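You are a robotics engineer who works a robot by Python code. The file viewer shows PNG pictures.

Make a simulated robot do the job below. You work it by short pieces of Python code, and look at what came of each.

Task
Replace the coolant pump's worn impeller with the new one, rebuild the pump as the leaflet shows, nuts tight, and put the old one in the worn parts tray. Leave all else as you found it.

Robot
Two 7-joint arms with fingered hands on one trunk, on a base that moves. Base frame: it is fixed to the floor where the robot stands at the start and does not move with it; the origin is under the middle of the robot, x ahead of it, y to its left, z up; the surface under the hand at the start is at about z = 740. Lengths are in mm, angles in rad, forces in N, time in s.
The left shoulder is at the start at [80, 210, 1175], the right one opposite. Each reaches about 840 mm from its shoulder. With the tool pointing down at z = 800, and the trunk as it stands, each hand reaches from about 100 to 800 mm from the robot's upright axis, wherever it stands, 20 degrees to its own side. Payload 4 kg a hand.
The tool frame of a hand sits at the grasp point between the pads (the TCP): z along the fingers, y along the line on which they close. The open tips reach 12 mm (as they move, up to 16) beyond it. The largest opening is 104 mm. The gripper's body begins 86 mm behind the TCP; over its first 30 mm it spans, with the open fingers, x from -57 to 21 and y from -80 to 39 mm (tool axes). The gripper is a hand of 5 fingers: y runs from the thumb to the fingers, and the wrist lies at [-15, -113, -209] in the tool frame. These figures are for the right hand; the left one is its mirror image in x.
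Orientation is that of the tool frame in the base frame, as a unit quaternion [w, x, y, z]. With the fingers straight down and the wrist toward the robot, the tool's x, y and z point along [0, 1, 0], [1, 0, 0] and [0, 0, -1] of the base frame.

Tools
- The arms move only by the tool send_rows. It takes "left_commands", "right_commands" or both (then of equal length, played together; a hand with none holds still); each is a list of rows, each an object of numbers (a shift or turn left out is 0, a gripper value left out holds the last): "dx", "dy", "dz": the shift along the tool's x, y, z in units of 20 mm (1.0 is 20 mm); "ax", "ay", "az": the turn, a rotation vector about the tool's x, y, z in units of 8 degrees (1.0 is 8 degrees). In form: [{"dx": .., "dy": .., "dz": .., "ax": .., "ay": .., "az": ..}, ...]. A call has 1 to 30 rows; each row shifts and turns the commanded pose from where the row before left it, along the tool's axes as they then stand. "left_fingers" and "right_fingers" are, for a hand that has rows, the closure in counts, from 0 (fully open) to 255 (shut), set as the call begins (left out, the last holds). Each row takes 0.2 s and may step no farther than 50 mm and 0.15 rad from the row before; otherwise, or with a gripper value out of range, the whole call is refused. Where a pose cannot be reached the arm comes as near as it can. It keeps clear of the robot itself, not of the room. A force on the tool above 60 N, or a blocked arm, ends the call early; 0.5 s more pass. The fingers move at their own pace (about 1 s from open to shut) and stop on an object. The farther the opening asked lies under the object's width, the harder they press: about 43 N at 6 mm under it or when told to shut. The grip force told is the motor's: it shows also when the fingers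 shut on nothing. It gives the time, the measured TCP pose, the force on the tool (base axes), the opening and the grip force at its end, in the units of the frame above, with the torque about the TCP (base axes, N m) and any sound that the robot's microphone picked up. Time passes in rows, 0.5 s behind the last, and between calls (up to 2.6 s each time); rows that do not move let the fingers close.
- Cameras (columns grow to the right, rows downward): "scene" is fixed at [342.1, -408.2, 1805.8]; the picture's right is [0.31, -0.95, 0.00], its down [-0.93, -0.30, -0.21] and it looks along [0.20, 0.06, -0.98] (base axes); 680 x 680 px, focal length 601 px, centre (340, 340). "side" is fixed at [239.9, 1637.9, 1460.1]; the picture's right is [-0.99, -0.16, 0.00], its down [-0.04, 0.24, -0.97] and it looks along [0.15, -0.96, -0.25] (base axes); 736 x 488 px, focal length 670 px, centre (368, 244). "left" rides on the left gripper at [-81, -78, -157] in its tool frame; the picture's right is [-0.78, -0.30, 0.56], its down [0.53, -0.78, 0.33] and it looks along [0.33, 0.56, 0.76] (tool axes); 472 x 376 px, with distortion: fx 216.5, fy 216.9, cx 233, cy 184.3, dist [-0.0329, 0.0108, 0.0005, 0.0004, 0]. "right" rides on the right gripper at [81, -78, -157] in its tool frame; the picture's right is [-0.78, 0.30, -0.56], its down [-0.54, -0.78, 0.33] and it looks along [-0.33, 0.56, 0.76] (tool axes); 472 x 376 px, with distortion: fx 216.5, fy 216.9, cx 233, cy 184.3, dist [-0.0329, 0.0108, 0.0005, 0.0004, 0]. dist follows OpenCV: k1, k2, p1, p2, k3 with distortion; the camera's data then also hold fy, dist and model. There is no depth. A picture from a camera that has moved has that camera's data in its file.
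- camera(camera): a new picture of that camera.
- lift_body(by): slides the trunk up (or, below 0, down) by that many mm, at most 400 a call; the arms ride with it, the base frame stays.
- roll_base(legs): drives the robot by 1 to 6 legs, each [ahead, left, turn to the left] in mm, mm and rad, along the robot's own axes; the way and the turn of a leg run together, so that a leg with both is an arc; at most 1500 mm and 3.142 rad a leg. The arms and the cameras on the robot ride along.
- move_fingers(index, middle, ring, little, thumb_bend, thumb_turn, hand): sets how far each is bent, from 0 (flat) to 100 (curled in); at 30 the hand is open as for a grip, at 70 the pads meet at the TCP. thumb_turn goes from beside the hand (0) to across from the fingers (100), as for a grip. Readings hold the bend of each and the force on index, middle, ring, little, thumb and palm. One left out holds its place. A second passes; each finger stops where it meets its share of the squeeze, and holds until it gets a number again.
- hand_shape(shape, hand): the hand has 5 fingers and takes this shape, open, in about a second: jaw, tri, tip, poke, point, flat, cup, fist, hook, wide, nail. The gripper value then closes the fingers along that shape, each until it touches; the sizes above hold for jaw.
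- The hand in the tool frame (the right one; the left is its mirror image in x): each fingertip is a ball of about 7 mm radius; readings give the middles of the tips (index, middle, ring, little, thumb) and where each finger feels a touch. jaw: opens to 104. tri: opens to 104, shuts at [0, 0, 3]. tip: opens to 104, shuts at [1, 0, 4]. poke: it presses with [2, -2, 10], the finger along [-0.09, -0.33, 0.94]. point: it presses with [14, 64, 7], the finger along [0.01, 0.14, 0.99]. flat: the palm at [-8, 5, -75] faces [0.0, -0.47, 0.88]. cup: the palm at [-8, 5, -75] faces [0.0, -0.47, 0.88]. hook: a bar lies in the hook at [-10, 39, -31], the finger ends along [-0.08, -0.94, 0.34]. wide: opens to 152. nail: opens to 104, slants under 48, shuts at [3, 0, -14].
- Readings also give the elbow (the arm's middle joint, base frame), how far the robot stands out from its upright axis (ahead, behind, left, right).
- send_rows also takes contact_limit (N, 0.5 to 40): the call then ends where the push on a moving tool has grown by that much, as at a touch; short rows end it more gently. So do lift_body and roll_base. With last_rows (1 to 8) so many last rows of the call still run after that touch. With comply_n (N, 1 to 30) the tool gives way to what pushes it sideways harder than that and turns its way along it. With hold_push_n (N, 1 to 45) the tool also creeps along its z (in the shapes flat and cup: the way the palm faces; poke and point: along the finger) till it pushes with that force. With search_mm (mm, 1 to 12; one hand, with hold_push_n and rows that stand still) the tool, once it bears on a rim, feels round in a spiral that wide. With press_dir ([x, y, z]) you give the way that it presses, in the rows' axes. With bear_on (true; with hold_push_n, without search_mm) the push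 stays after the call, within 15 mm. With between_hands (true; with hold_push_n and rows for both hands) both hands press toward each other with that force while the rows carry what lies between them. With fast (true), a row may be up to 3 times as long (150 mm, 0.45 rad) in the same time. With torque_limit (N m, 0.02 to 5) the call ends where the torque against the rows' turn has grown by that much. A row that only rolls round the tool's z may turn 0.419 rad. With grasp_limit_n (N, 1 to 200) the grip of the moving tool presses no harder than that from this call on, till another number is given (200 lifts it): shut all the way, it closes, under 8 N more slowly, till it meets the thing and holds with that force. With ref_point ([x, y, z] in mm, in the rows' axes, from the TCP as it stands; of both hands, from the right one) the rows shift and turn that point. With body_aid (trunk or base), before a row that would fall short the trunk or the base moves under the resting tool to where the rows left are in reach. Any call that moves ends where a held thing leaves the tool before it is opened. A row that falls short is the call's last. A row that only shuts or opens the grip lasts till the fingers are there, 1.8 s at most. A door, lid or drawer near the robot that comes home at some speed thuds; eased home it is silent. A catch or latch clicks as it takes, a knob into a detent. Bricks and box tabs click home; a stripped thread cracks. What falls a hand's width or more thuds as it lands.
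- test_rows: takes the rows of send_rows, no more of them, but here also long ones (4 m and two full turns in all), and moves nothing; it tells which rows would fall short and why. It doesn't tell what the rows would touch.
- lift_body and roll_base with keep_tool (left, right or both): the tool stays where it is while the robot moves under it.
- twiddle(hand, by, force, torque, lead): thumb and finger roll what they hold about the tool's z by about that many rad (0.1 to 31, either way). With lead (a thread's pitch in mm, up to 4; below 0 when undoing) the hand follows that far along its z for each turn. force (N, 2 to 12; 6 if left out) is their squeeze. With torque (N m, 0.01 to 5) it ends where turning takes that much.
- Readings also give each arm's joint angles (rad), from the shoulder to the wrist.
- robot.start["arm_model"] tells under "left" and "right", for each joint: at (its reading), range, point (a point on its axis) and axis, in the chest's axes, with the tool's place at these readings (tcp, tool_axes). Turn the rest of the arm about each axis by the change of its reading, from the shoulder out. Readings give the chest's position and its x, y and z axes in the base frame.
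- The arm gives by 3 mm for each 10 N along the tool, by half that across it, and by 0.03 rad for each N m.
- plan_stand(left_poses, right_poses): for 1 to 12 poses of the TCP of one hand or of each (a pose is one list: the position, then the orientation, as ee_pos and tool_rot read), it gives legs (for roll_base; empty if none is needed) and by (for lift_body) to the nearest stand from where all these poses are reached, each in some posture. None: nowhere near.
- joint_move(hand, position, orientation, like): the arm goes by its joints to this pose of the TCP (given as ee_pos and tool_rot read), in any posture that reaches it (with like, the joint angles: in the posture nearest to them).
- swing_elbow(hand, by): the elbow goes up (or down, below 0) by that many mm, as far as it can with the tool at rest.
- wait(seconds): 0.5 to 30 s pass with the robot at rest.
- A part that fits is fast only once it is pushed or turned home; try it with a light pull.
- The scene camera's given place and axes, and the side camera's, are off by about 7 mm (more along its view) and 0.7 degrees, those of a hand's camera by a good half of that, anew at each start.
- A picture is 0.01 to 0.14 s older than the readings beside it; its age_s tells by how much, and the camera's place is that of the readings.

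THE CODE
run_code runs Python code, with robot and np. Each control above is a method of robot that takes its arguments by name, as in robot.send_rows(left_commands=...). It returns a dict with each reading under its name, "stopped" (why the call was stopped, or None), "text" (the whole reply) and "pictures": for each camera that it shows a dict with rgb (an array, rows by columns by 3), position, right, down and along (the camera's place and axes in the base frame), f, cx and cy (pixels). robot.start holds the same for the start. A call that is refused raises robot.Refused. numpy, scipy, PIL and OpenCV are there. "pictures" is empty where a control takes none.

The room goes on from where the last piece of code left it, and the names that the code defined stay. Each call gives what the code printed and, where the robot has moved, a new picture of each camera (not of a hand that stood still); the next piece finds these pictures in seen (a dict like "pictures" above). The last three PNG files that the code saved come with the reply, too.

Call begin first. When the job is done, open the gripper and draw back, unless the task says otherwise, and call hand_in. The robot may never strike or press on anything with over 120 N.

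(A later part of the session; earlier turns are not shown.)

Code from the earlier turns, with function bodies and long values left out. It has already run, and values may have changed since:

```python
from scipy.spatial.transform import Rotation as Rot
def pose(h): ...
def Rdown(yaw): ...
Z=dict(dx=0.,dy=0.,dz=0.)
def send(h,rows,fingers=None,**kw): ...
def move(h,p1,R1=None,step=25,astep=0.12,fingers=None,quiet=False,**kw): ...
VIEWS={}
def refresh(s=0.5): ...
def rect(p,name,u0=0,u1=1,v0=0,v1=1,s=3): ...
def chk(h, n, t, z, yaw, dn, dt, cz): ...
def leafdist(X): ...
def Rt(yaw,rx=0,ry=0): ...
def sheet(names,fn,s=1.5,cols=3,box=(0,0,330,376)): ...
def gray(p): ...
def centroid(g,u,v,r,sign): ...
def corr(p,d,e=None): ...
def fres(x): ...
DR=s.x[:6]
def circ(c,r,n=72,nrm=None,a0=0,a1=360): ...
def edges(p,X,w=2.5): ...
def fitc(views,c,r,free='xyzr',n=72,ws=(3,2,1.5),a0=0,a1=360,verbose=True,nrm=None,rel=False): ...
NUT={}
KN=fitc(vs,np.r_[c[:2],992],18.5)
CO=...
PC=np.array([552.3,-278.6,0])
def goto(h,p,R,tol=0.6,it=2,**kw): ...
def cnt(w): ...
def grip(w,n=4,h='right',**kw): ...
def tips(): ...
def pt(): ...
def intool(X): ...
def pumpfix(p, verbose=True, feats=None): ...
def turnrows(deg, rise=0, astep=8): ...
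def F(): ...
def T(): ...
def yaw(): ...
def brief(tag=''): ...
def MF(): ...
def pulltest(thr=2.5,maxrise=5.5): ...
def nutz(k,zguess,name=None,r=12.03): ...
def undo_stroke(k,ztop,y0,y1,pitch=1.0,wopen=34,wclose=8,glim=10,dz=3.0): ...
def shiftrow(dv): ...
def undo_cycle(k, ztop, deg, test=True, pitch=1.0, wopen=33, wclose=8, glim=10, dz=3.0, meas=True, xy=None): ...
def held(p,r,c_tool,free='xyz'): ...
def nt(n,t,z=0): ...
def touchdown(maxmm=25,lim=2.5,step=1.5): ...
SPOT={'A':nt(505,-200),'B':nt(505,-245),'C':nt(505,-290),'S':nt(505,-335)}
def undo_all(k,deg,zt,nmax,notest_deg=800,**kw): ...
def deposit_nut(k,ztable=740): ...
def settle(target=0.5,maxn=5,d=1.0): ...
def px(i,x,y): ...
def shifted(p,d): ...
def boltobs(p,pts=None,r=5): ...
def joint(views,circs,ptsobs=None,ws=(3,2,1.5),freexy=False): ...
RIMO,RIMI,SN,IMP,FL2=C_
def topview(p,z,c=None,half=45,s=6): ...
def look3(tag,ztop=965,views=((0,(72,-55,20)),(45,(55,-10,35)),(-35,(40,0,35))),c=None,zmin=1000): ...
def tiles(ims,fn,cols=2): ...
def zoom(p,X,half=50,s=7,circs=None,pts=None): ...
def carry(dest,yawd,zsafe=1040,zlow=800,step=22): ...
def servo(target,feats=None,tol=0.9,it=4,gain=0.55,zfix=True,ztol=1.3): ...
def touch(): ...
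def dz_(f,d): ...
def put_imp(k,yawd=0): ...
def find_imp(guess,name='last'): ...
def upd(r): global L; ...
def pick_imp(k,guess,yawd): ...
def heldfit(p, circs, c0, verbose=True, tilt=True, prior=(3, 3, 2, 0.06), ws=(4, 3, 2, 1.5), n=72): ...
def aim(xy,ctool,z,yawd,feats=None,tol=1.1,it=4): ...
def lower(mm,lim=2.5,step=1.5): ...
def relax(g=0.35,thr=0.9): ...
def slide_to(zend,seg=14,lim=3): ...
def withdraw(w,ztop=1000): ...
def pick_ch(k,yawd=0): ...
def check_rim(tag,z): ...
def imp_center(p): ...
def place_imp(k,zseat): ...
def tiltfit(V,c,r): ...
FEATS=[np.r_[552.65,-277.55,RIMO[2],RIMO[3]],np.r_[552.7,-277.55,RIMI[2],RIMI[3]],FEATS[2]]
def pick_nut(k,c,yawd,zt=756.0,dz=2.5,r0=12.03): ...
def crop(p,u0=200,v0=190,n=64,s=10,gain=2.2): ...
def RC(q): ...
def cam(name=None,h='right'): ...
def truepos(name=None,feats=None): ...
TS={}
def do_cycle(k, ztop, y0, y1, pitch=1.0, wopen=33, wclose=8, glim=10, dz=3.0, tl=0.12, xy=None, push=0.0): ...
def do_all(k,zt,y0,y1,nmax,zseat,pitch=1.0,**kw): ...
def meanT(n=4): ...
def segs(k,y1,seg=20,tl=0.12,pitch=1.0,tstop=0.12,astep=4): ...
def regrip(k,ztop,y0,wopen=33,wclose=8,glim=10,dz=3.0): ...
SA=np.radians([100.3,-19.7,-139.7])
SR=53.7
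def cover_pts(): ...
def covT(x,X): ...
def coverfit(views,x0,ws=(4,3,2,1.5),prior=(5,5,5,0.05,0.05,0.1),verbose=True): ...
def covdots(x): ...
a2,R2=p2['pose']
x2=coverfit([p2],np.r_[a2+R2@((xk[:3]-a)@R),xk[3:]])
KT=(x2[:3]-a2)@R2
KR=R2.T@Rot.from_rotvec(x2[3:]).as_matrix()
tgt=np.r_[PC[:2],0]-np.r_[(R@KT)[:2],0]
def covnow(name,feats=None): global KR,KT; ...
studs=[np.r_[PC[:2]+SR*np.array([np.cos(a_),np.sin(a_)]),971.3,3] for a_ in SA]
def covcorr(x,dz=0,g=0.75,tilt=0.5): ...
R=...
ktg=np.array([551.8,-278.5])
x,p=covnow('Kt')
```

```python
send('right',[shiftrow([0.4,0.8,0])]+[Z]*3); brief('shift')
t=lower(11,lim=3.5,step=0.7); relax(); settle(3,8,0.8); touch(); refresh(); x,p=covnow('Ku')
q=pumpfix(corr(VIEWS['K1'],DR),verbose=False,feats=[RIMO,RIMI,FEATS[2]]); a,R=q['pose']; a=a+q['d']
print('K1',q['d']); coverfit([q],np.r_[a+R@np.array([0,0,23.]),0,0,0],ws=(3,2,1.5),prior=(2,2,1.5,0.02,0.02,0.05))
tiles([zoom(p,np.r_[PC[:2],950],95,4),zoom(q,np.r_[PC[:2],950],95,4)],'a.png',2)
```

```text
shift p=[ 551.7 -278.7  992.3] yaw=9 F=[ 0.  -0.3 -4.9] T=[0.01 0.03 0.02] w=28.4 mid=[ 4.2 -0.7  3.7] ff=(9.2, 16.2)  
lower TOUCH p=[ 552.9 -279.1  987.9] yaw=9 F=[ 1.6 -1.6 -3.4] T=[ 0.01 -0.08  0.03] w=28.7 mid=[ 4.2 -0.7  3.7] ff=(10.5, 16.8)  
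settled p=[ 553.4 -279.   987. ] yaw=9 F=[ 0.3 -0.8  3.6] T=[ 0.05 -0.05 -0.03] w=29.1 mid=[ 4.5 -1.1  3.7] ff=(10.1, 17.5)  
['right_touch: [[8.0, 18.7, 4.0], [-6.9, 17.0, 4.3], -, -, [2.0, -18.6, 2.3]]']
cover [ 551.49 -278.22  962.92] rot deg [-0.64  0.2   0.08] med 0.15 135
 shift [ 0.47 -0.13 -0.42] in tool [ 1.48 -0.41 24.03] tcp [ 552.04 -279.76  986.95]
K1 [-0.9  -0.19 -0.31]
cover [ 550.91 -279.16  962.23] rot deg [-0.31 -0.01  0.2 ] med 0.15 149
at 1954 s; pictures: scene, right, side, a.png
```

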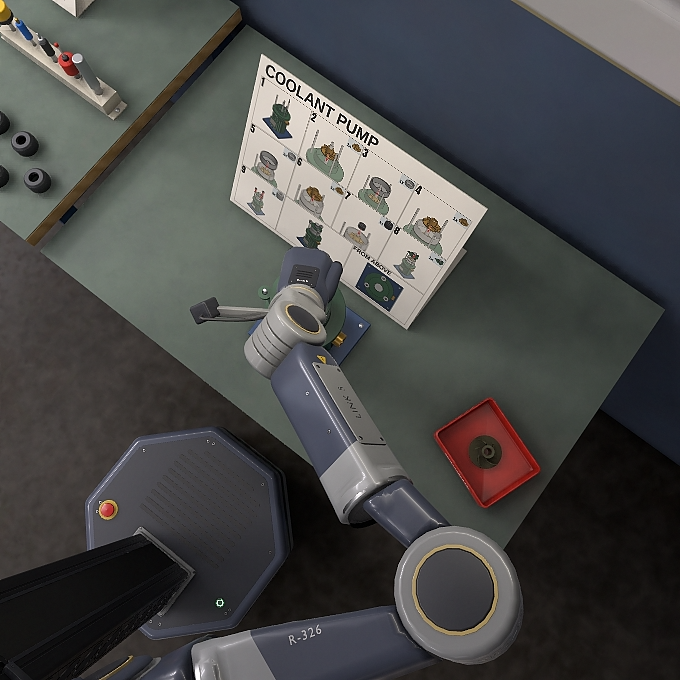

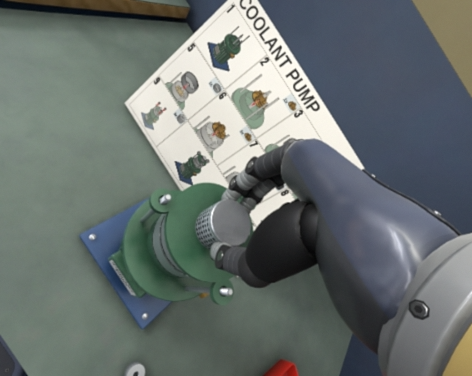

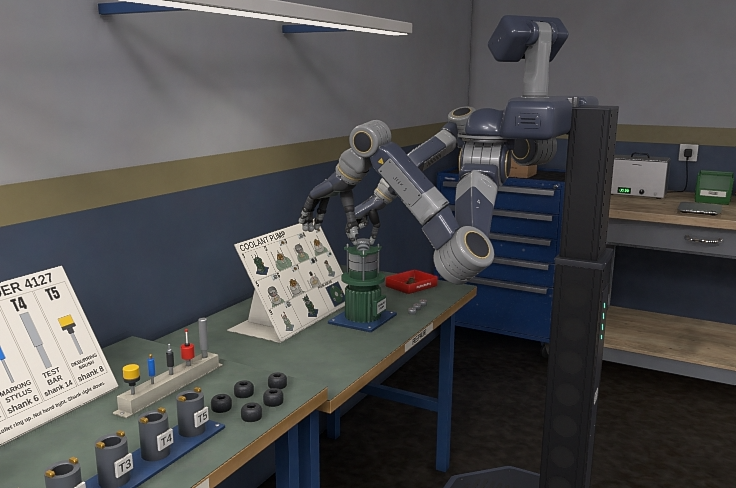

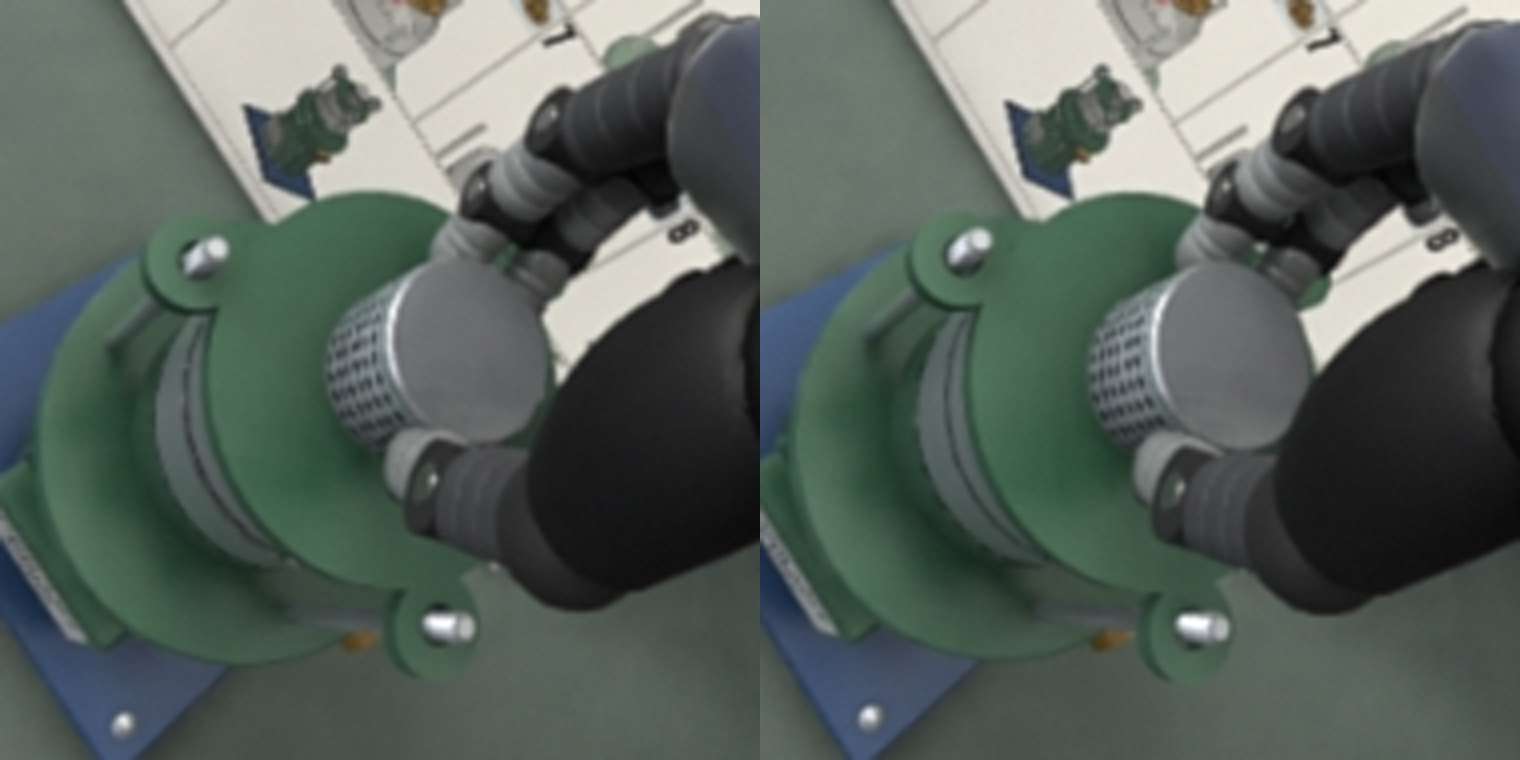

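```python
ok=withdraw(60,ztop=1020)
if ok:
    V=look3('Kv',ztop=985,zmin=1022,views=((0,(72,-55,20)),(45,(55,-10,35)),(-35,(40,0,35)),(70,(25,0,45))))
    Cn,Vn=joint(V,[CO,KN,FL2],freexy=True)
    xn=coverfit(Vn,np.r_[PC[:2],962,0,0,0],ws=(3,2,1.5))
    Cb,Vb=joint([corr(VIEWS[n],DR) for n in ('C7','C3','C1','C4')],[CO,KN,FL2],freexy=True)
    xb=coverfit(Vb,np.r_[PC[:2],962,0,0,0],ws=(3,2,1.5))
    tiles([zoom(q,np.r_[PC[:2],960],85,4) for q in Vn],'b.png',2)
```

```text
open p=[ 553.1 -279.3  983.9] yaw=9 F=[ 0.4  0.2 -0.1] T=[-0.04  0.03  0.01] w=59.9 mid=[ 4.1 -0.8  3.4] ff=(0.0, 0.0)  
up p=[ 553.7 -278.3 1022.2] yaw=9 F=[-0.2  0.  -0.4] T=[ 0.03 -0.02  0.05] w=59.9 mid=[ 4.1 -0.8  3.4] ff=(0.0, 0.0)  
shifts [[-0.11 -0.12  0.36]
 [ 0.15 -0.68  0.89]
 [-0.02 -0.1  -0.87]
 [ 0.28  0.41 -0.23]] bolts [2, 1, 2, 2] studz 972.0
[[ 552.46 -277.72  961.77   46.03]
 [ 552.58 -277.53  990.47   19.51]
 [ 552.6  -278.52  881.75   65.48]]
cover [ 552.39 -277.74  961.98] rot deg [-0.36 -0.05 -0.04] med 0.17 683
shifts [[-0.01  0.22  0.13]
 [ 0.1  -0.21  0.37]
 [-0.56 -0.63 -0.28]
 [ 0.29  0.23 -0.37]] bolts [2, 2, 1, 2] studz 972.0
[[ 552.58 -278.51  961.7    46.01]
 [ 552.53 -278.33  990.75   19.52]
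 [ 552.77 -278.52  880.94   65.62]]
cover [ 552.49 -278.51  961.89] rot deg [-0.25 -0.11  0.21] med 0.13 571
at 1973 s; pictures: scene, right, side, b.png
```

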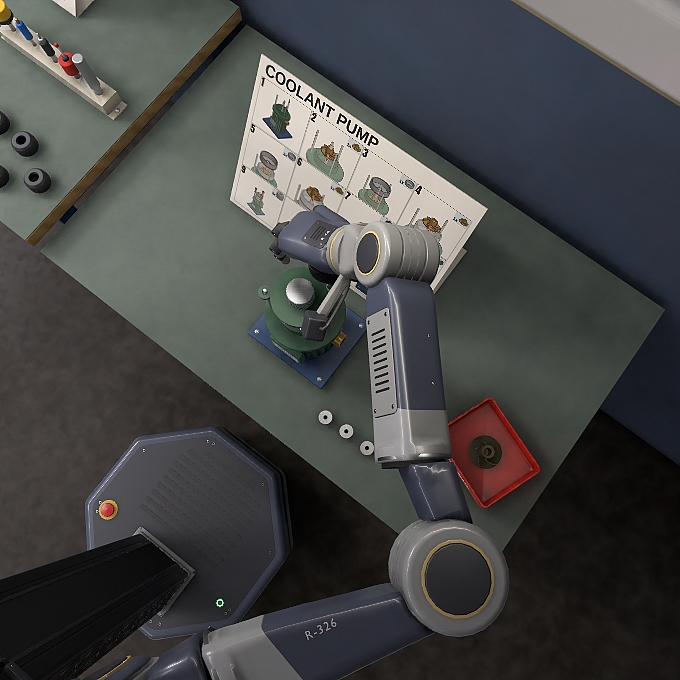

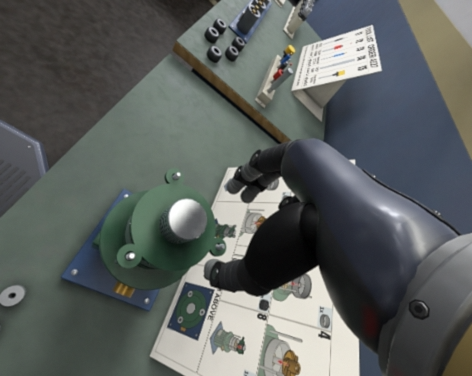

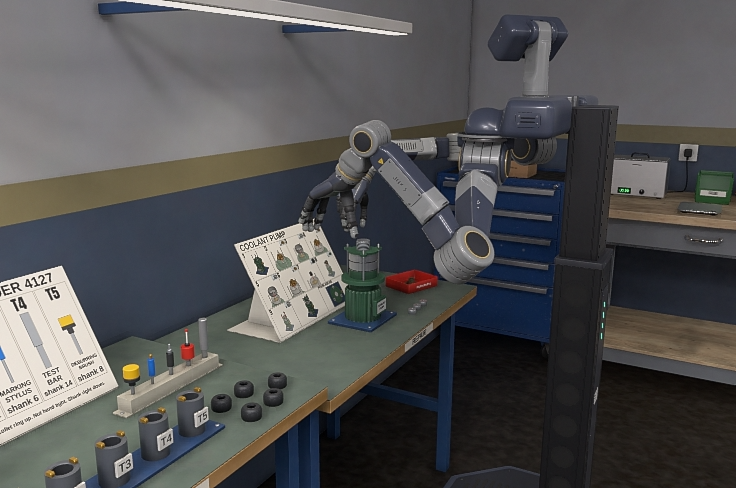

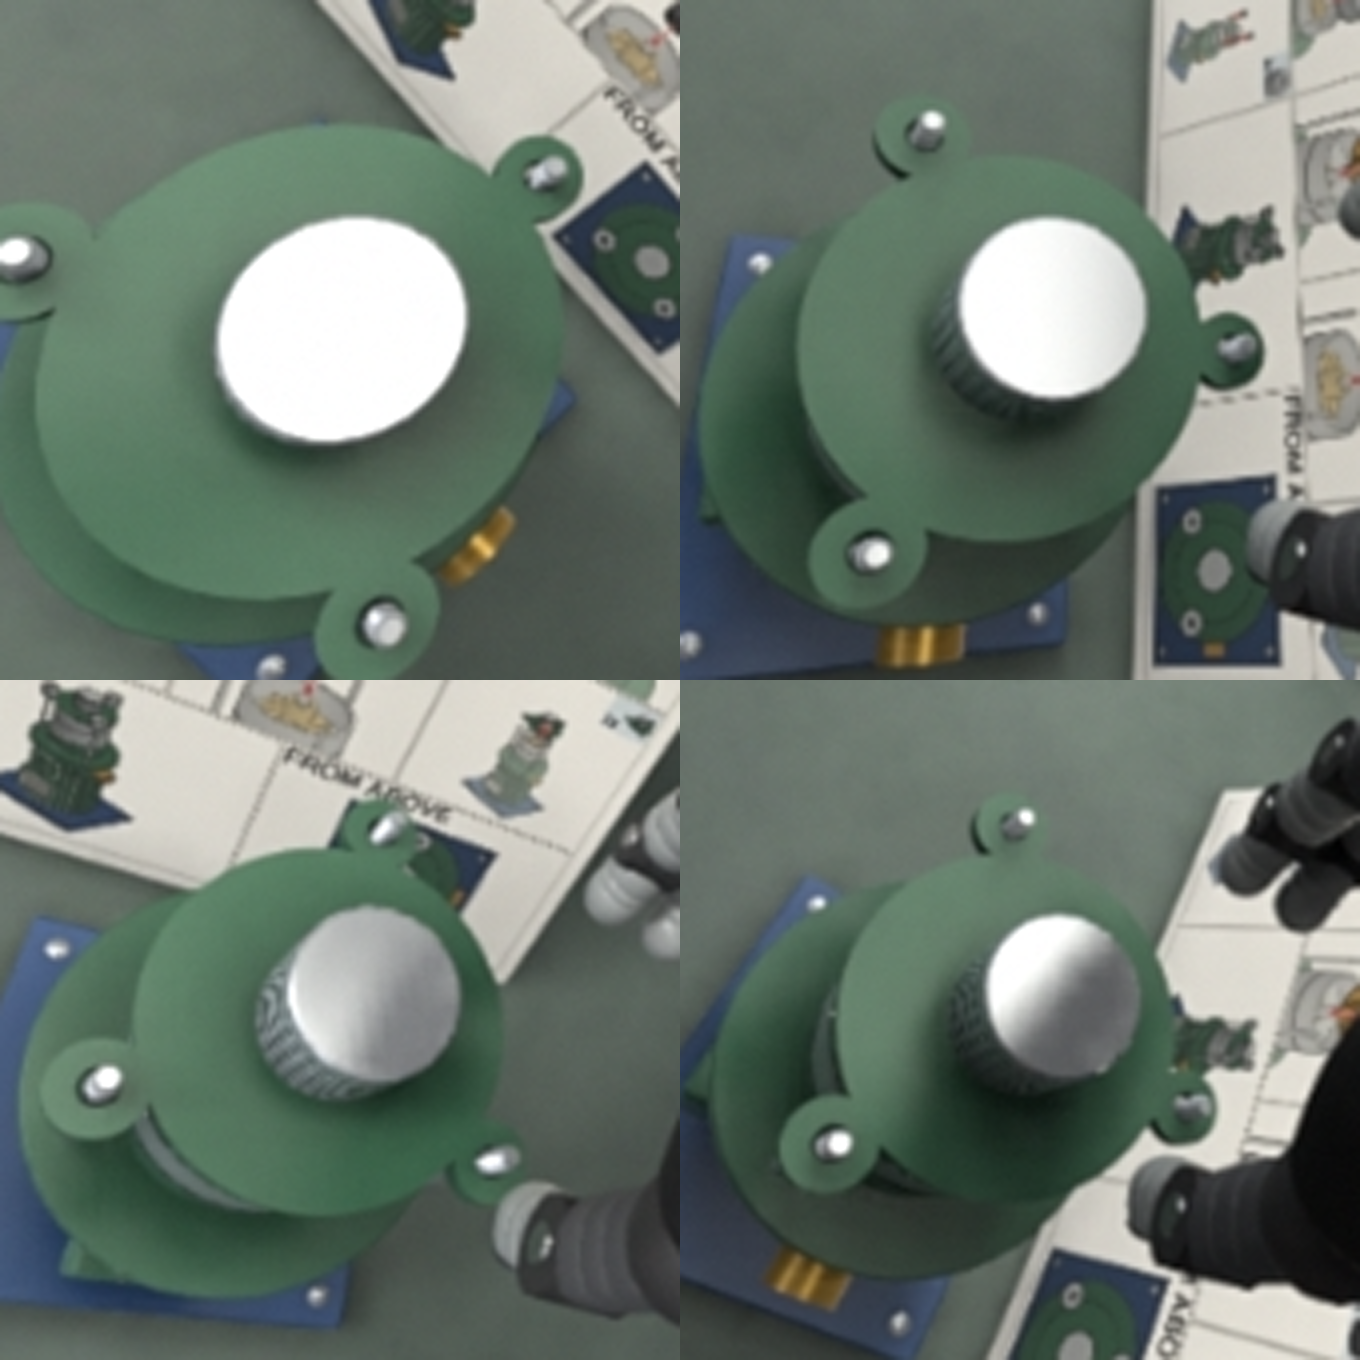

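```python
FEATS=[CO+[-0.1,0.8,0,0],KN+[0.05,0.8,0,0],FEATS[2]]
def fetch_nut(k,shape=False):
    move('right',np.r_[pose('right')[0][:2],1040],quiet=True)
    move('right',np.r_[SPOT[k][:2],1040],Rdown(0),quiet=True)
    if shape: upd(robot.hand_shape(shape='tip',hand='right'))
    grip(36,7,grasp_limit_n=10)
    move('right',np.r_[SPOT[k][:2],830],Rdown(0),quiet=True,step=20)
    r=move('right',np.r_[SPOT[k][:2],785],Rdown(0),quiet=True,step=6,contact_limit=3); refresh(); brief()
    p=cam(k+'p0'); x=fitc([p],np.r_[SPOT[k][:2],756.0],12.03,'xy',ws=(5,3,2,1.5))
    if r['stopped'] or np.linalg.norm(x[:2]-SPOT[k][:2])>4:
        tiles([zoom(p,x[:3],40,8,circs=[x])],'a.png',1); return None
    return pick_nut(k,x,0)
dA=fetch_nut('A',True); print(dA)
```

```text
p=[ 410.9 -357.1  782.5] yaw=0 F=[-0.7 -0.4 -1.3] T=[ 0.    0.01 -0.01] w=36.9 mid=[-0.4 -0.3  3.6] ff=(0.0, 0.0)  
fit [ 408.85 -358.13  756.     12.03] med 0.07 n 58
at nut p=[ 407.9 -358.8  754. ] yaw=0 F=[0.3 0.2 0.3] T=[ 0.03 -0.02 -0.03] w=36.9 mid=[-0.4 -0.3  3.6] ff=(0.1, 0.0)  
nut in tool [ 1.27  0.49 -2.  ]
corr p=[ 408.2 -357.6  752.7] yaw=0 F=[0.3 0.3 0. ] T=[ 0.01  0.   -0.02] w=36.9 mid=[-0.4 -0.3  3.6] ff=(0.0, 0.1)  
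nut in tool [-0.13 -0.31 -3.3 ]
grip p=[ 408.1 -357.7  752.6] yaw=0 F=[-0.7  0.8  0.2] T=[-0.04  0.04  0.01] w=19.8 mid=[ 0.2 -0.   3. ] ff=(8.7, 8.7)  
['right_touch: [[-0.5, 10.7, 2.7], -, -, -, [0.1, -10.2, 2.9]]']
up p=[ 408.4 -358.   805.7] yaw=0 F=[ 0.  -0.5 -0.7] T=[ 0.02  0.02 -0.01] w=19.8 mid=[ 0.2 -0.   3. ] ff=(8.7, 8.7)  
['right_touch: [[-0.3, 10.8, 3.7], -, -, -, [-0.7, -10.9, 2.6]]']
held: c [ 1.23 -0.64 -3.38] tilt deg [0.11 1.01] med 0.13
-3.3999999999999773
at 1995 s; pictures: scene, right, side, a.png
```

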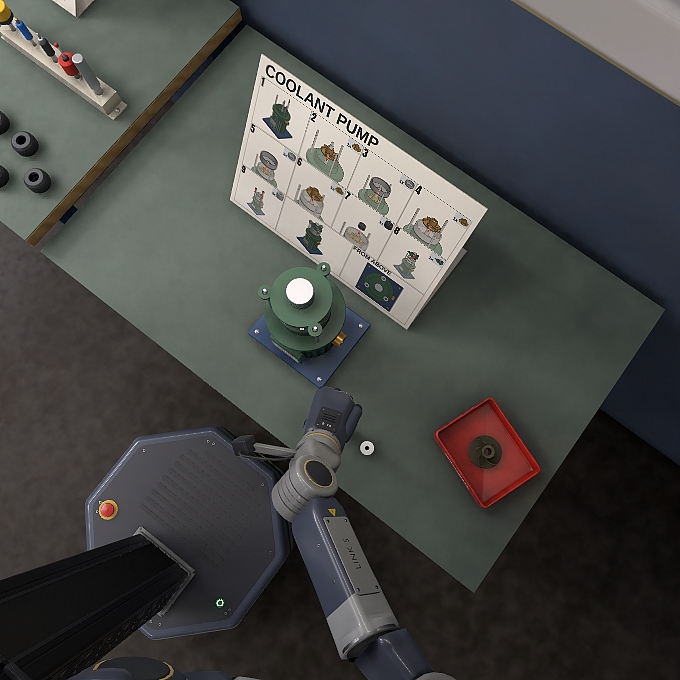

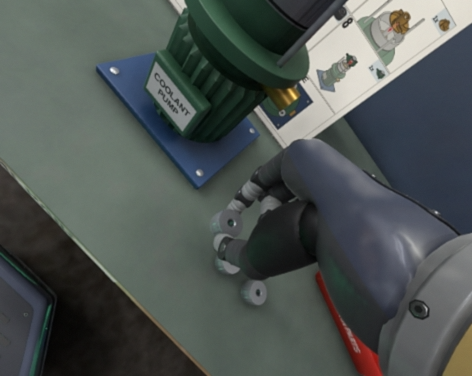

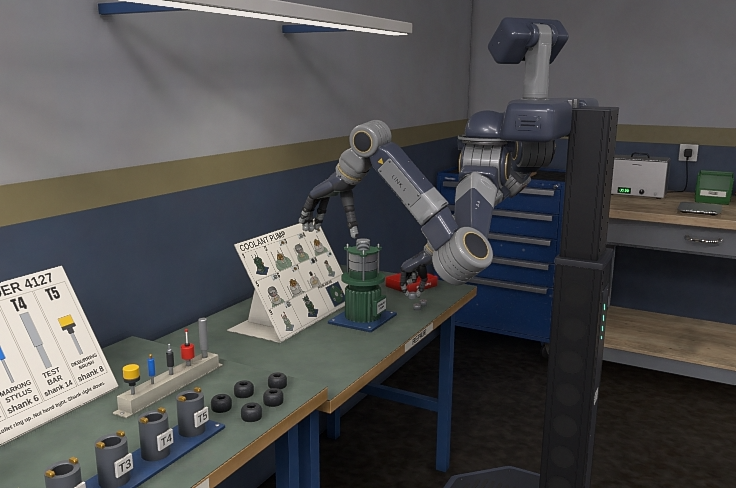

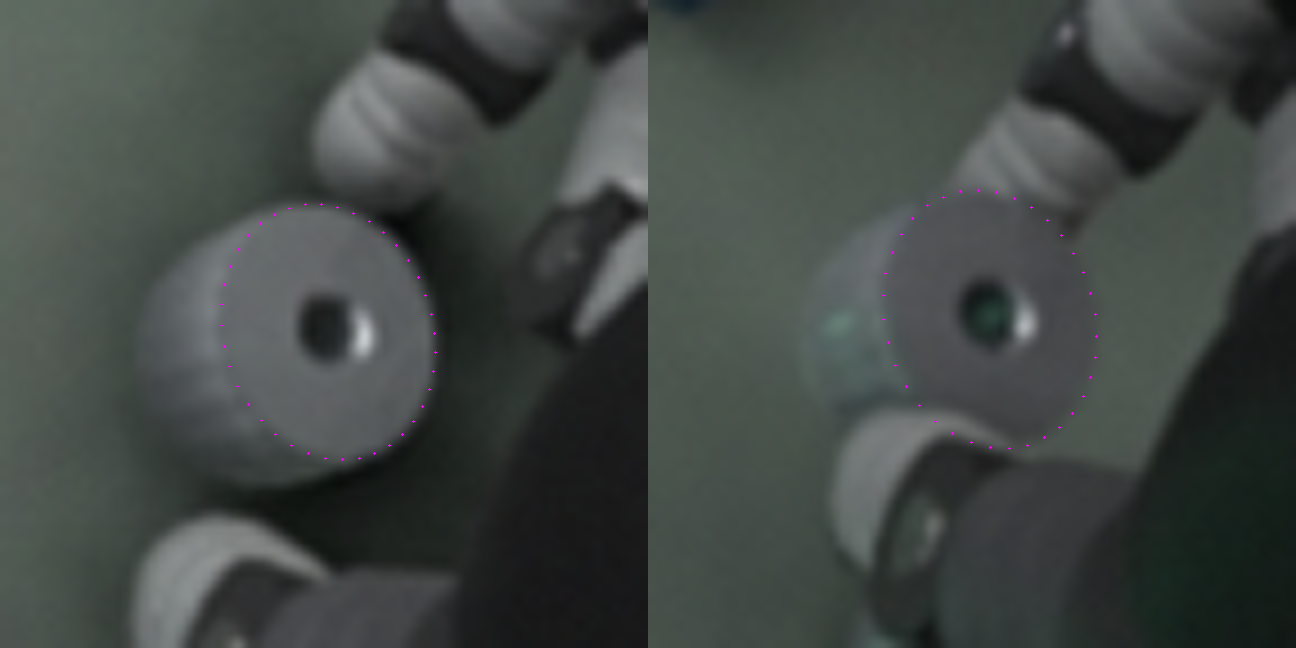

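```python
def nut_tool(p,d,c0):
    c,ax,pts=heldfit(p,[(0,12.03)],(c0[0],c0[1],d),prior=(1.5,1.5,0.4,0.03),ws=(2.5,2,1.5),verbose=False)
    cam0=np.array([81,-78,-157.]); return (cam0+(c-cam0)*(d-cam0[2])/(c[2]-cam0[2])),ax,pts
def put_nut(k,d,yawd,zh=991.5):
    c0,_,_=nut_tool(corr(VIEWS[k+'p2'],DR),d,(0,0)); print('in tool',c0)
    R=Rdown(yawd); tg=np.r_[NUT[k][:2],0]-np.r_[(R@c0)[:2],0]
    move('right',np.r_[pose('right')[0][:2],1035],quiet=True,step=20)
    move('right',tg+[0,0,1035],R,quiet=True,step=18)
    r=move('right',tg+[0,0,zh],R,quiet=True,step=5,contact_limit=3); refresh(); brief()
    if r['stopped']: return False
    cs=[c0]
    for i in range(6):
        tp,p=truepos(k+'q'); c,ax,pts=nut_tool(p,d,c0); cs.append(c); cm=np.median(cs,0)
        w=tp+p['pose'][1]@cm; e=np.r_[NUT[k][:2]-w[:2],0]; print('  nut',w,'err',e[:2],'c',c[:2],'d',p['d'])
        if np.linalg.norm(e)<0.75 or i==5: break
        send('right',[shiftrow(e*0.65),Z,Z,Z]); refresh()
    t=lower(17,lim=2.5,step=0.7); touch(); refresh()
    tp,p2=truepos(k+'r'); c,ax,pts2=nut_tool(p2,d,c0); w=tp+p2['pose'][1]@c; print('nut now',w,'c',c,'ax',ax)
    tiles([zoom(p,p['pose'][0]-[0,0,8],45,7,pts=pts),zoom(p2,p2['pose'][0]-[0,0,8],45,7)],'a.png',2)
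    return w
w=put_nut('A',dA,55)
```

```text
in tool [ 1.23 -0.64 -3.4 ]
 p=[ 543.8 -225.5  991.9] yaw=55 F=[-0.9  0.  -0.3] T=[-0.02 -0.01  0.  ] w=19.0 mid=[0.4 0.4 3.6] ff=(8.2, 8.3)  
  nut [ 542.58 -226.22  995.69] err [0.06 0.45] c [1.48 0.06] d [ 1.04  0.37 -0.53]
lower TOUCH p=[ 541.9 -226.4  978.5] yaw=55 F=[ 0.3 -0.3  1.4] T=[0.07 0.   0.01] w=19.1 mid=[0.2 0.2 3.6] ff=(8.2, 8.7)  
['right_touch: [[0.8, 12.3, 3.6], -, -, -, [0.9, -9.9, 3.4]]']
nut now [ 542.06 -225.52  982.8 ] c [ 1.25  0.06 -3.4 ] ax [ 0.05 -0.    1.  ]
at 2010 s; pictures: scene, right, side, a.png
```

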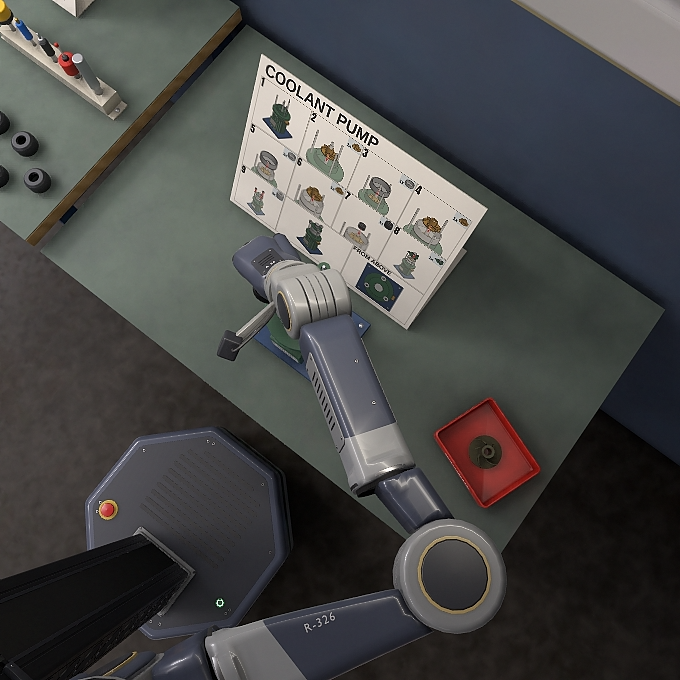

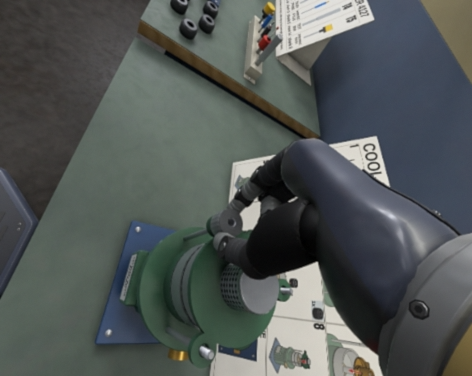

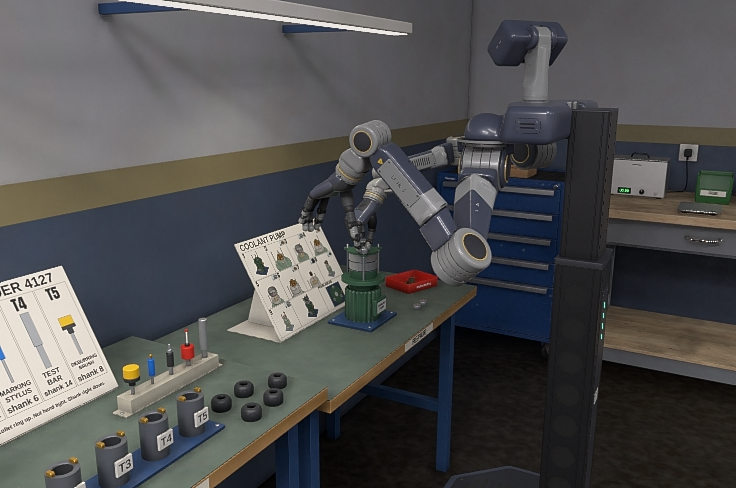

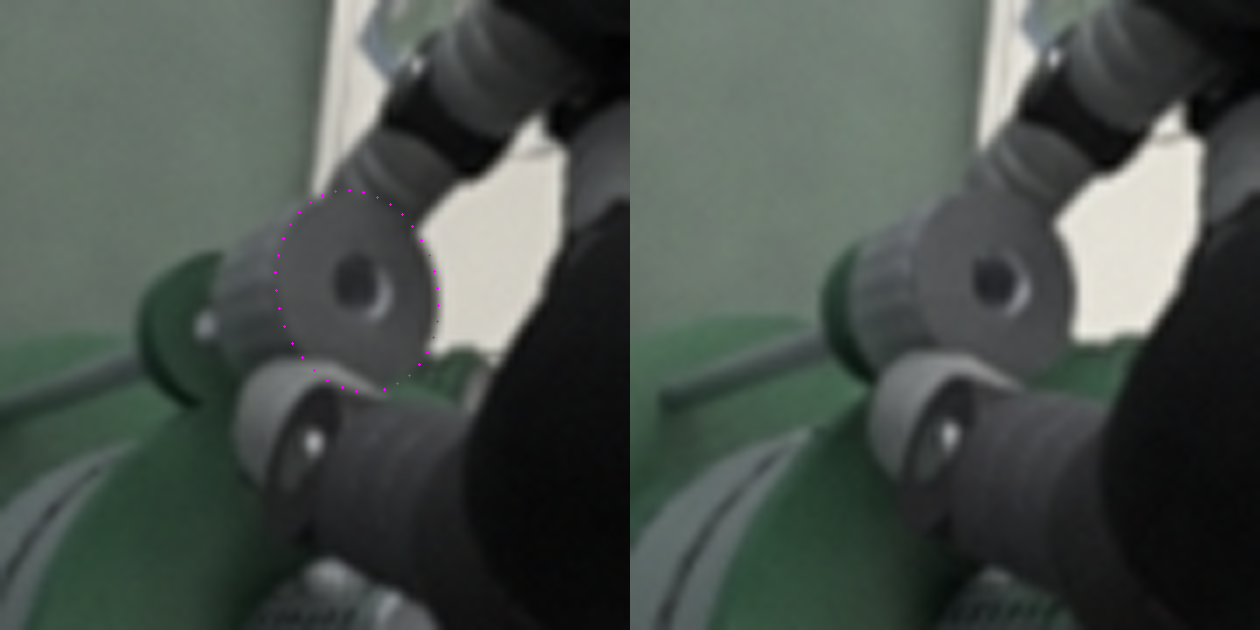

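```python
def start_nut(k,y0,y1):
    relax(); settle(1.0,4,0.8); deg=y0-y1
    for i in range(2):
        r=send('right',turnrows(-deg/2,-deg/720)+[Z,Z],torque_limit=0.15); brief('cw')
        if r['stopped']: return False
    free,tot=pulltest(); brief(f'pull free={free} tot={tot}')
    send('right',[dict(dz=(tot-0.5)/20)]+[Z]*3); brief('back'); TS[k]=deg
    return not free
ok=start_nut('A',55,-33); print(ok)
if ok: s_,zt=do_all('A',982.5,55,-33,5,978.5)
```

```text
settled p=[ 541.9 -226.4  978.5] yaw=55 F=[ 0.3 -1.6  1.7] T=[-0.01  0.    0.03] w=19.1 mid=[0.2 0.2 3.6] ff=(8.3, 8.5)  
cw p=[ 541.5 -226.1  978.6] yaw=11 F=[-3.9 -1.5  0.4] T=[-0.03 -0.01  0.02] w=18.3 mid=[0.  0.1 3.6] ff=(7.0, 10.3)  
cw p=[ 542.9 -226.9  979.2] yaw=-33 F=[-5.   0.  -0.3] T=[-0.01  0.05  0.02] w=18.3 mid=[-0.  -0.6  3.9] ff=(6.1, 10.3)  
pull free=False tot=2.5 p=[ 543.  -226.5  978.6] yaw=-33 F=[-4.7  0.9 -4.6] T=[-0.02  0.01  0.04] w=19.4 mid=[-0.  -0.6  3.9] ff=(5.8, 9.5)  
back p=[ 542.5 -226.9  979.1] yaw=-33 F=[-5.3  0.8 -1.3] T=[0.01 0.01 0.01] w=19.9 mid=[ 0.3 -0.9  3.6] ff=(6.0, 9.9)  
True
A total=176 z=985.5 grip=[-0.5 -0.4 -2.3] end=[-0.5 -0.1 -2.1] yaw=55->-33 F=[0.9 1.  0.7] Tz=0.05 
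A total=264 z=985.5 grip=[-1.1 -0.2 -2.4] end=[-0.8  0.2 -2.4] yaw=55->-34 F=[3.3 1.5 0.1] Tz=0.05 
A total=352 z=985.7 grip=[ 0.5 -0.7 -3.7] end=[ 0.2 -0.5 -3.7] yaw=55->-33 F=[-1.1  1.  -0.4] Tz=0.01 
A total=440 z=984.8 grip=[ 0.2  0.1 -3.6] end=[-1.5 -0.2 -2.5] yaw=55->-33 F=[ 2.5  0.4 -0.1] Tz=0.04 
A total=528 z=984.7 grip=[-0.5  1.1 -2.7] end=[ 0.4 -0.4 -3.9] yaw=55->-34 F=[2.8 1.1 2.9] Tz=0.01 
on 981.2777777777779
at 2060 s; pictures: scene, right, side
```

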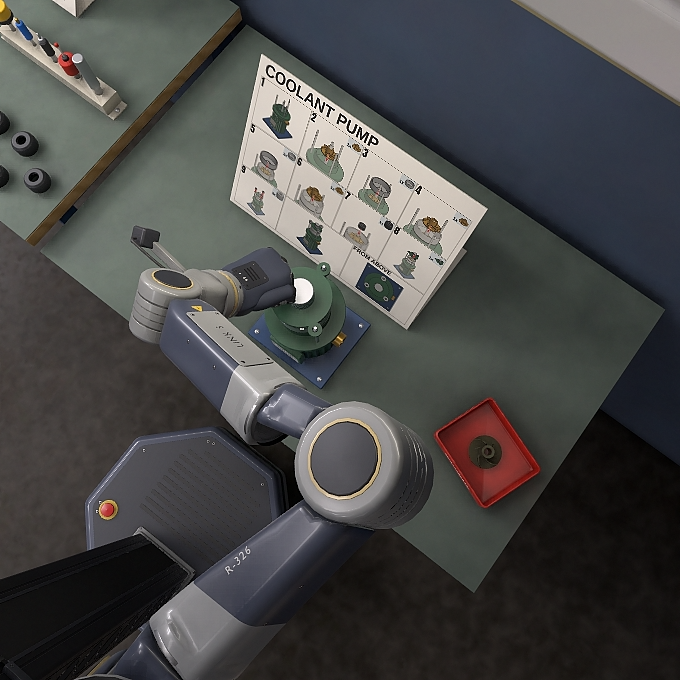

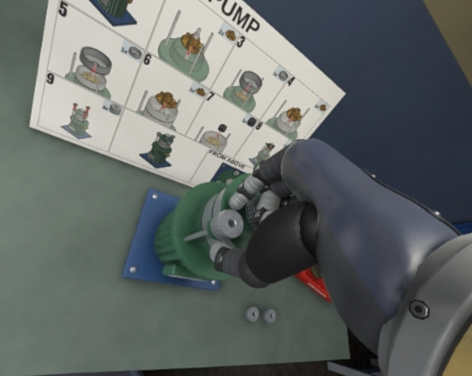

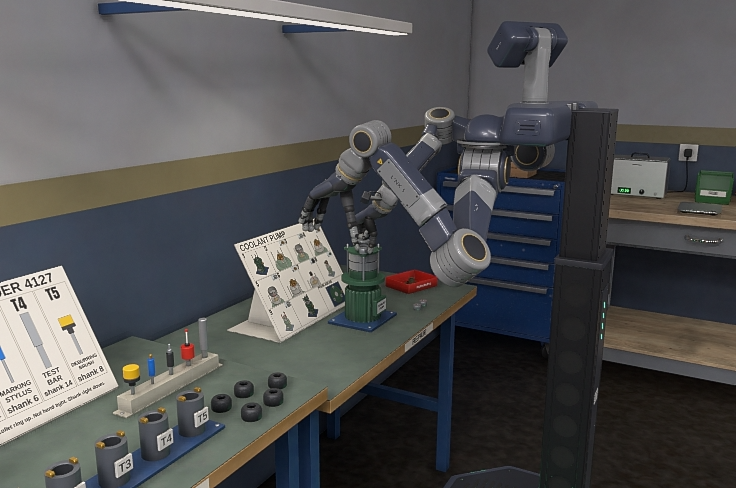

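```python
send('right',turnrows(55-yaw(),0,astep=12)+[Z]*2); refresh()
zm,p=nutz('A',981.3,'Achk'); print(zm,p['d'])
q=pumpfix(corr(VIEWS['last'],DR),verbose=True)
tiles([zoom(p,np.r_[NUT['A'][:2],975],40,8,circs=[np.r_[NUT['A'][:2],zm,12.03]]),zoom(q,np.r_[NUT['A'][:2],975],80,4,circs=FEATS+[np.r_[NUT['A'][:2],981.3,12.03]])],'a.png',2)
if abs(zm-981.3)<1.2: s_,zt=do_all('A',zt,55,-33,9,978.5)
```

```text
980.3659523650774 [ 0.22  0.83 -0.31]
camera shift [-0.03 -2.86 -0.94]
A total=616 z=979.4 grip=[-0.5  1.  -3.2] end=[ 0.2 -0.1 -2.8] yaw=55->-33 F=[1.3 0.4 0.7] Tz=0.0 
A total=704 z=983.3 grip=[-0.8 -0.5 -2.5] end=[-0.4 -0.  -4. ] yaw=55->-33 F=[0.5 3.4 1. ] Tz=0.05 
A total=792 z=979.4 grip=[-0.3 -0.6 -4.4] end=[-1.2 -0.  -2.9] yaw=55->-33 F=[ 1.7  2.3 -0.4] Tz=0.04 
A total=880 z=983.9 grip=[ 0.4  0.3 -3.3] end=[-0.   0.8 -3.1] yaw=55->-33 F=[-1.3  1.   0.3] Tz=0.03 
A total=968 z=979.7 grip=[-0.5  0.2 -2.9] end=[-0.6  0.4 -2.7] yaw=55->-33 F=[-2.9  1.6  0.6] Tz=0.01 
A total=1056 z=979.0 grip=[-0.1 -0.3 -3.1] end=[-0.8  0.1 -3.1] yaw=55->-33 F=[-1.8 -0.8 -0.3] Tz=0.02 
A total=1144 z=978.4 grip=[-0.  -0.2 -3.1] end=[ 0.1 -0.1 -3.3] yaw=55->-33 F=[-2.7  1.4  0. ] Tz=0.05 
A total=1232 z=983.3 grip=[ 0.8  0.9 -2.8] end=[-0.7 -0.1 -3.1] yaw=55->-33 F=[-2.6  1.3  0.7] Tz=0.01 
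A total=1320 z=978.1 grip=[ 0.7  0.5 -2.9] end=[-0.9 -1.  -2.8] yaw=55->-33 F=[0.3 2.  1.5] Tz=0.0 
on 978.5
at 2139 s; pictures: scene, side, a.png
```

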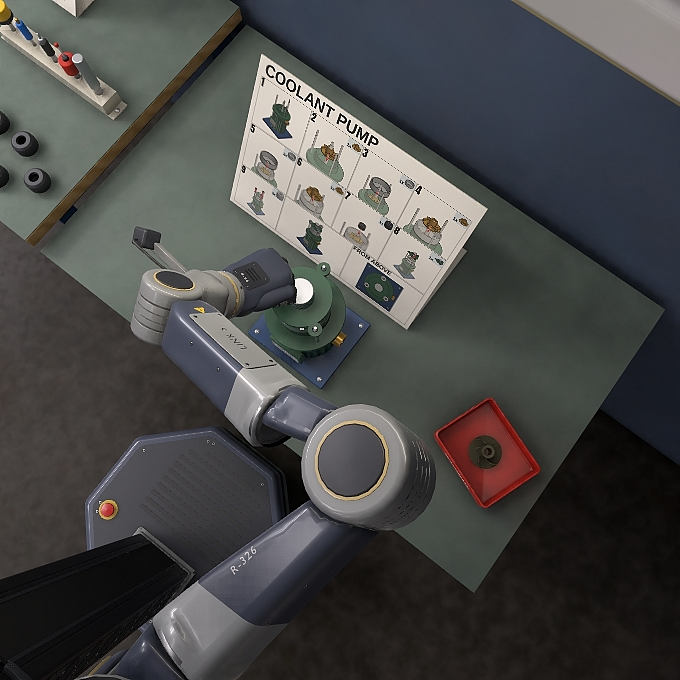

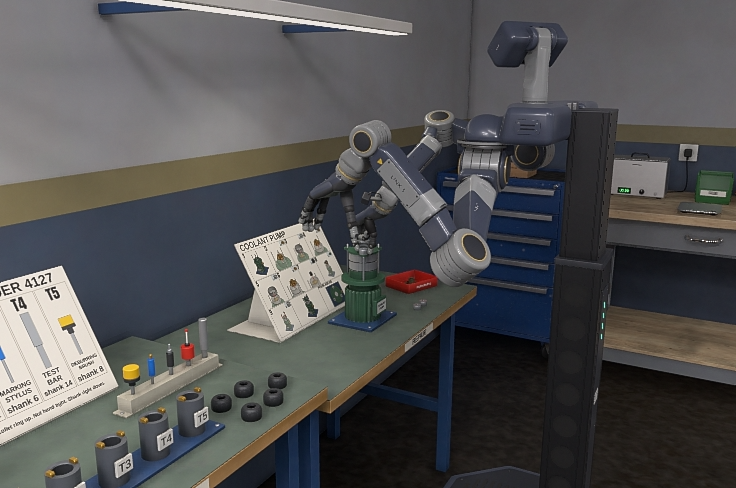

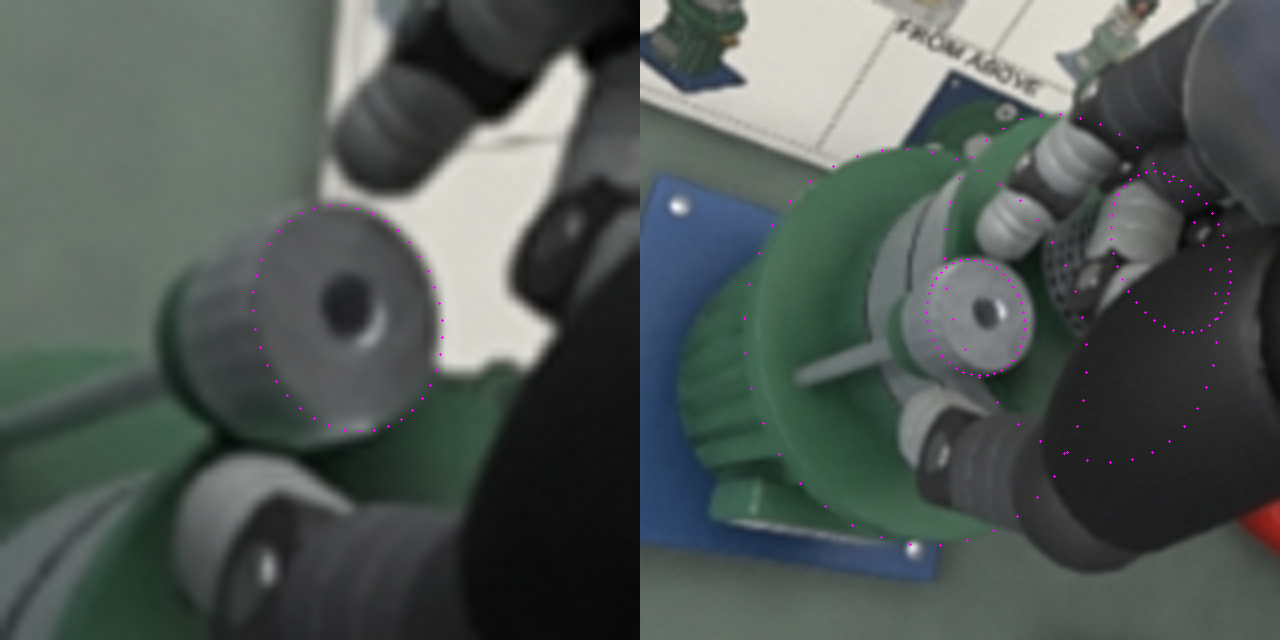

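```python
def leave(ztop=1010):
    z=pose('right')[0][2]
    r=send('right',[dict(dz=-0.15)]*int(np.ceil((ztop-z)/3)),contact_limit=5); brief('up'); return not r['stopped']
if leave(): dB=fetch_nut('B'); print(dB)
```

```text
up p=[ 542.  -226.6 1008.6] yaw=-33 F=[ 0.  -0.1 -0.4] T=[-0.01  0.02  0.  ] w=34.6 mid=[ 0.  -0.2  3.4] ff=(0.0, 0.0)  
 p=[ 397.9 -397.7  785.7] yaw=0 F=[ 0.2 -1.   0.5] T=[0.   0.   0.01] w=36.3 mid=[-0.2 -0.6  3.4] ff=(0.0, 0.1)  
fit [ 397.15 -399.81  756.     12.03] med 0.11 n 62
at nut p=[ 398.2 -401.1  754.1] yaw=-0 F=[0.1 1.1 0.8] T=[ 0.01 -0.02  0.02] w=36.3 mid=[-0.2 -0.6  3.4] ff=(0.1, 0.1)  
nut in tool [ 0.86 -2.25 -1.88]
corr p=[ 397.2 -399.7  752.2] yaw=-0 F=[ 0.  -0.2  0.2] T=[-0.01 -0.03  0.06] w=36.3 mid=[-0.2 -0.6  3.4] ff=(0.1, 0.1)  
nut in tool [-0.84 -0.4  -3.8 ]
corr p=[ 396.  -400.2  754.1] yaw=-0 F=[0.4 1.  0.6] T=[-0.03  0.02 -0.01] w=36.3 mid=[-0.2 -0.6  3.4] ff=(0.0, 0.0)  
nut in tool [ 0.84 -0.55 -1.89]
grip p=[ 395.9 -400.4  753.9] yaw=-0 F=[0.5 0.  0.8] T=[-0.04 -0.01  0.01] w=16.8 mid=[-0.2  0.4  3.8] ff=(8.9, 9.2)  
['right_touch: [[0.6, 12.4, 4.0], -, -, -, [-1.6, -10.0, 3.1]]']
up p=[ 396.  -399.9  804.7] yaw=-0 F=[-0.2  0.  -0.7] T=[-0.01  0.03 -0.01] w=16.8 mid=[-0.2  0.4  3.8] ff=(8.9, 8.9)  
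['right_touch: [[0.3, 12.8, 3.6], -, -, -, [0.0, -9.9, 3.2]]']
held: c [ 0.54  0.48 -1.82] tilt deg [ 2.84 -0.88] med 0.14
-2.1000000000000227
at 2163 s; pictures: scene, right, side, a.png
```

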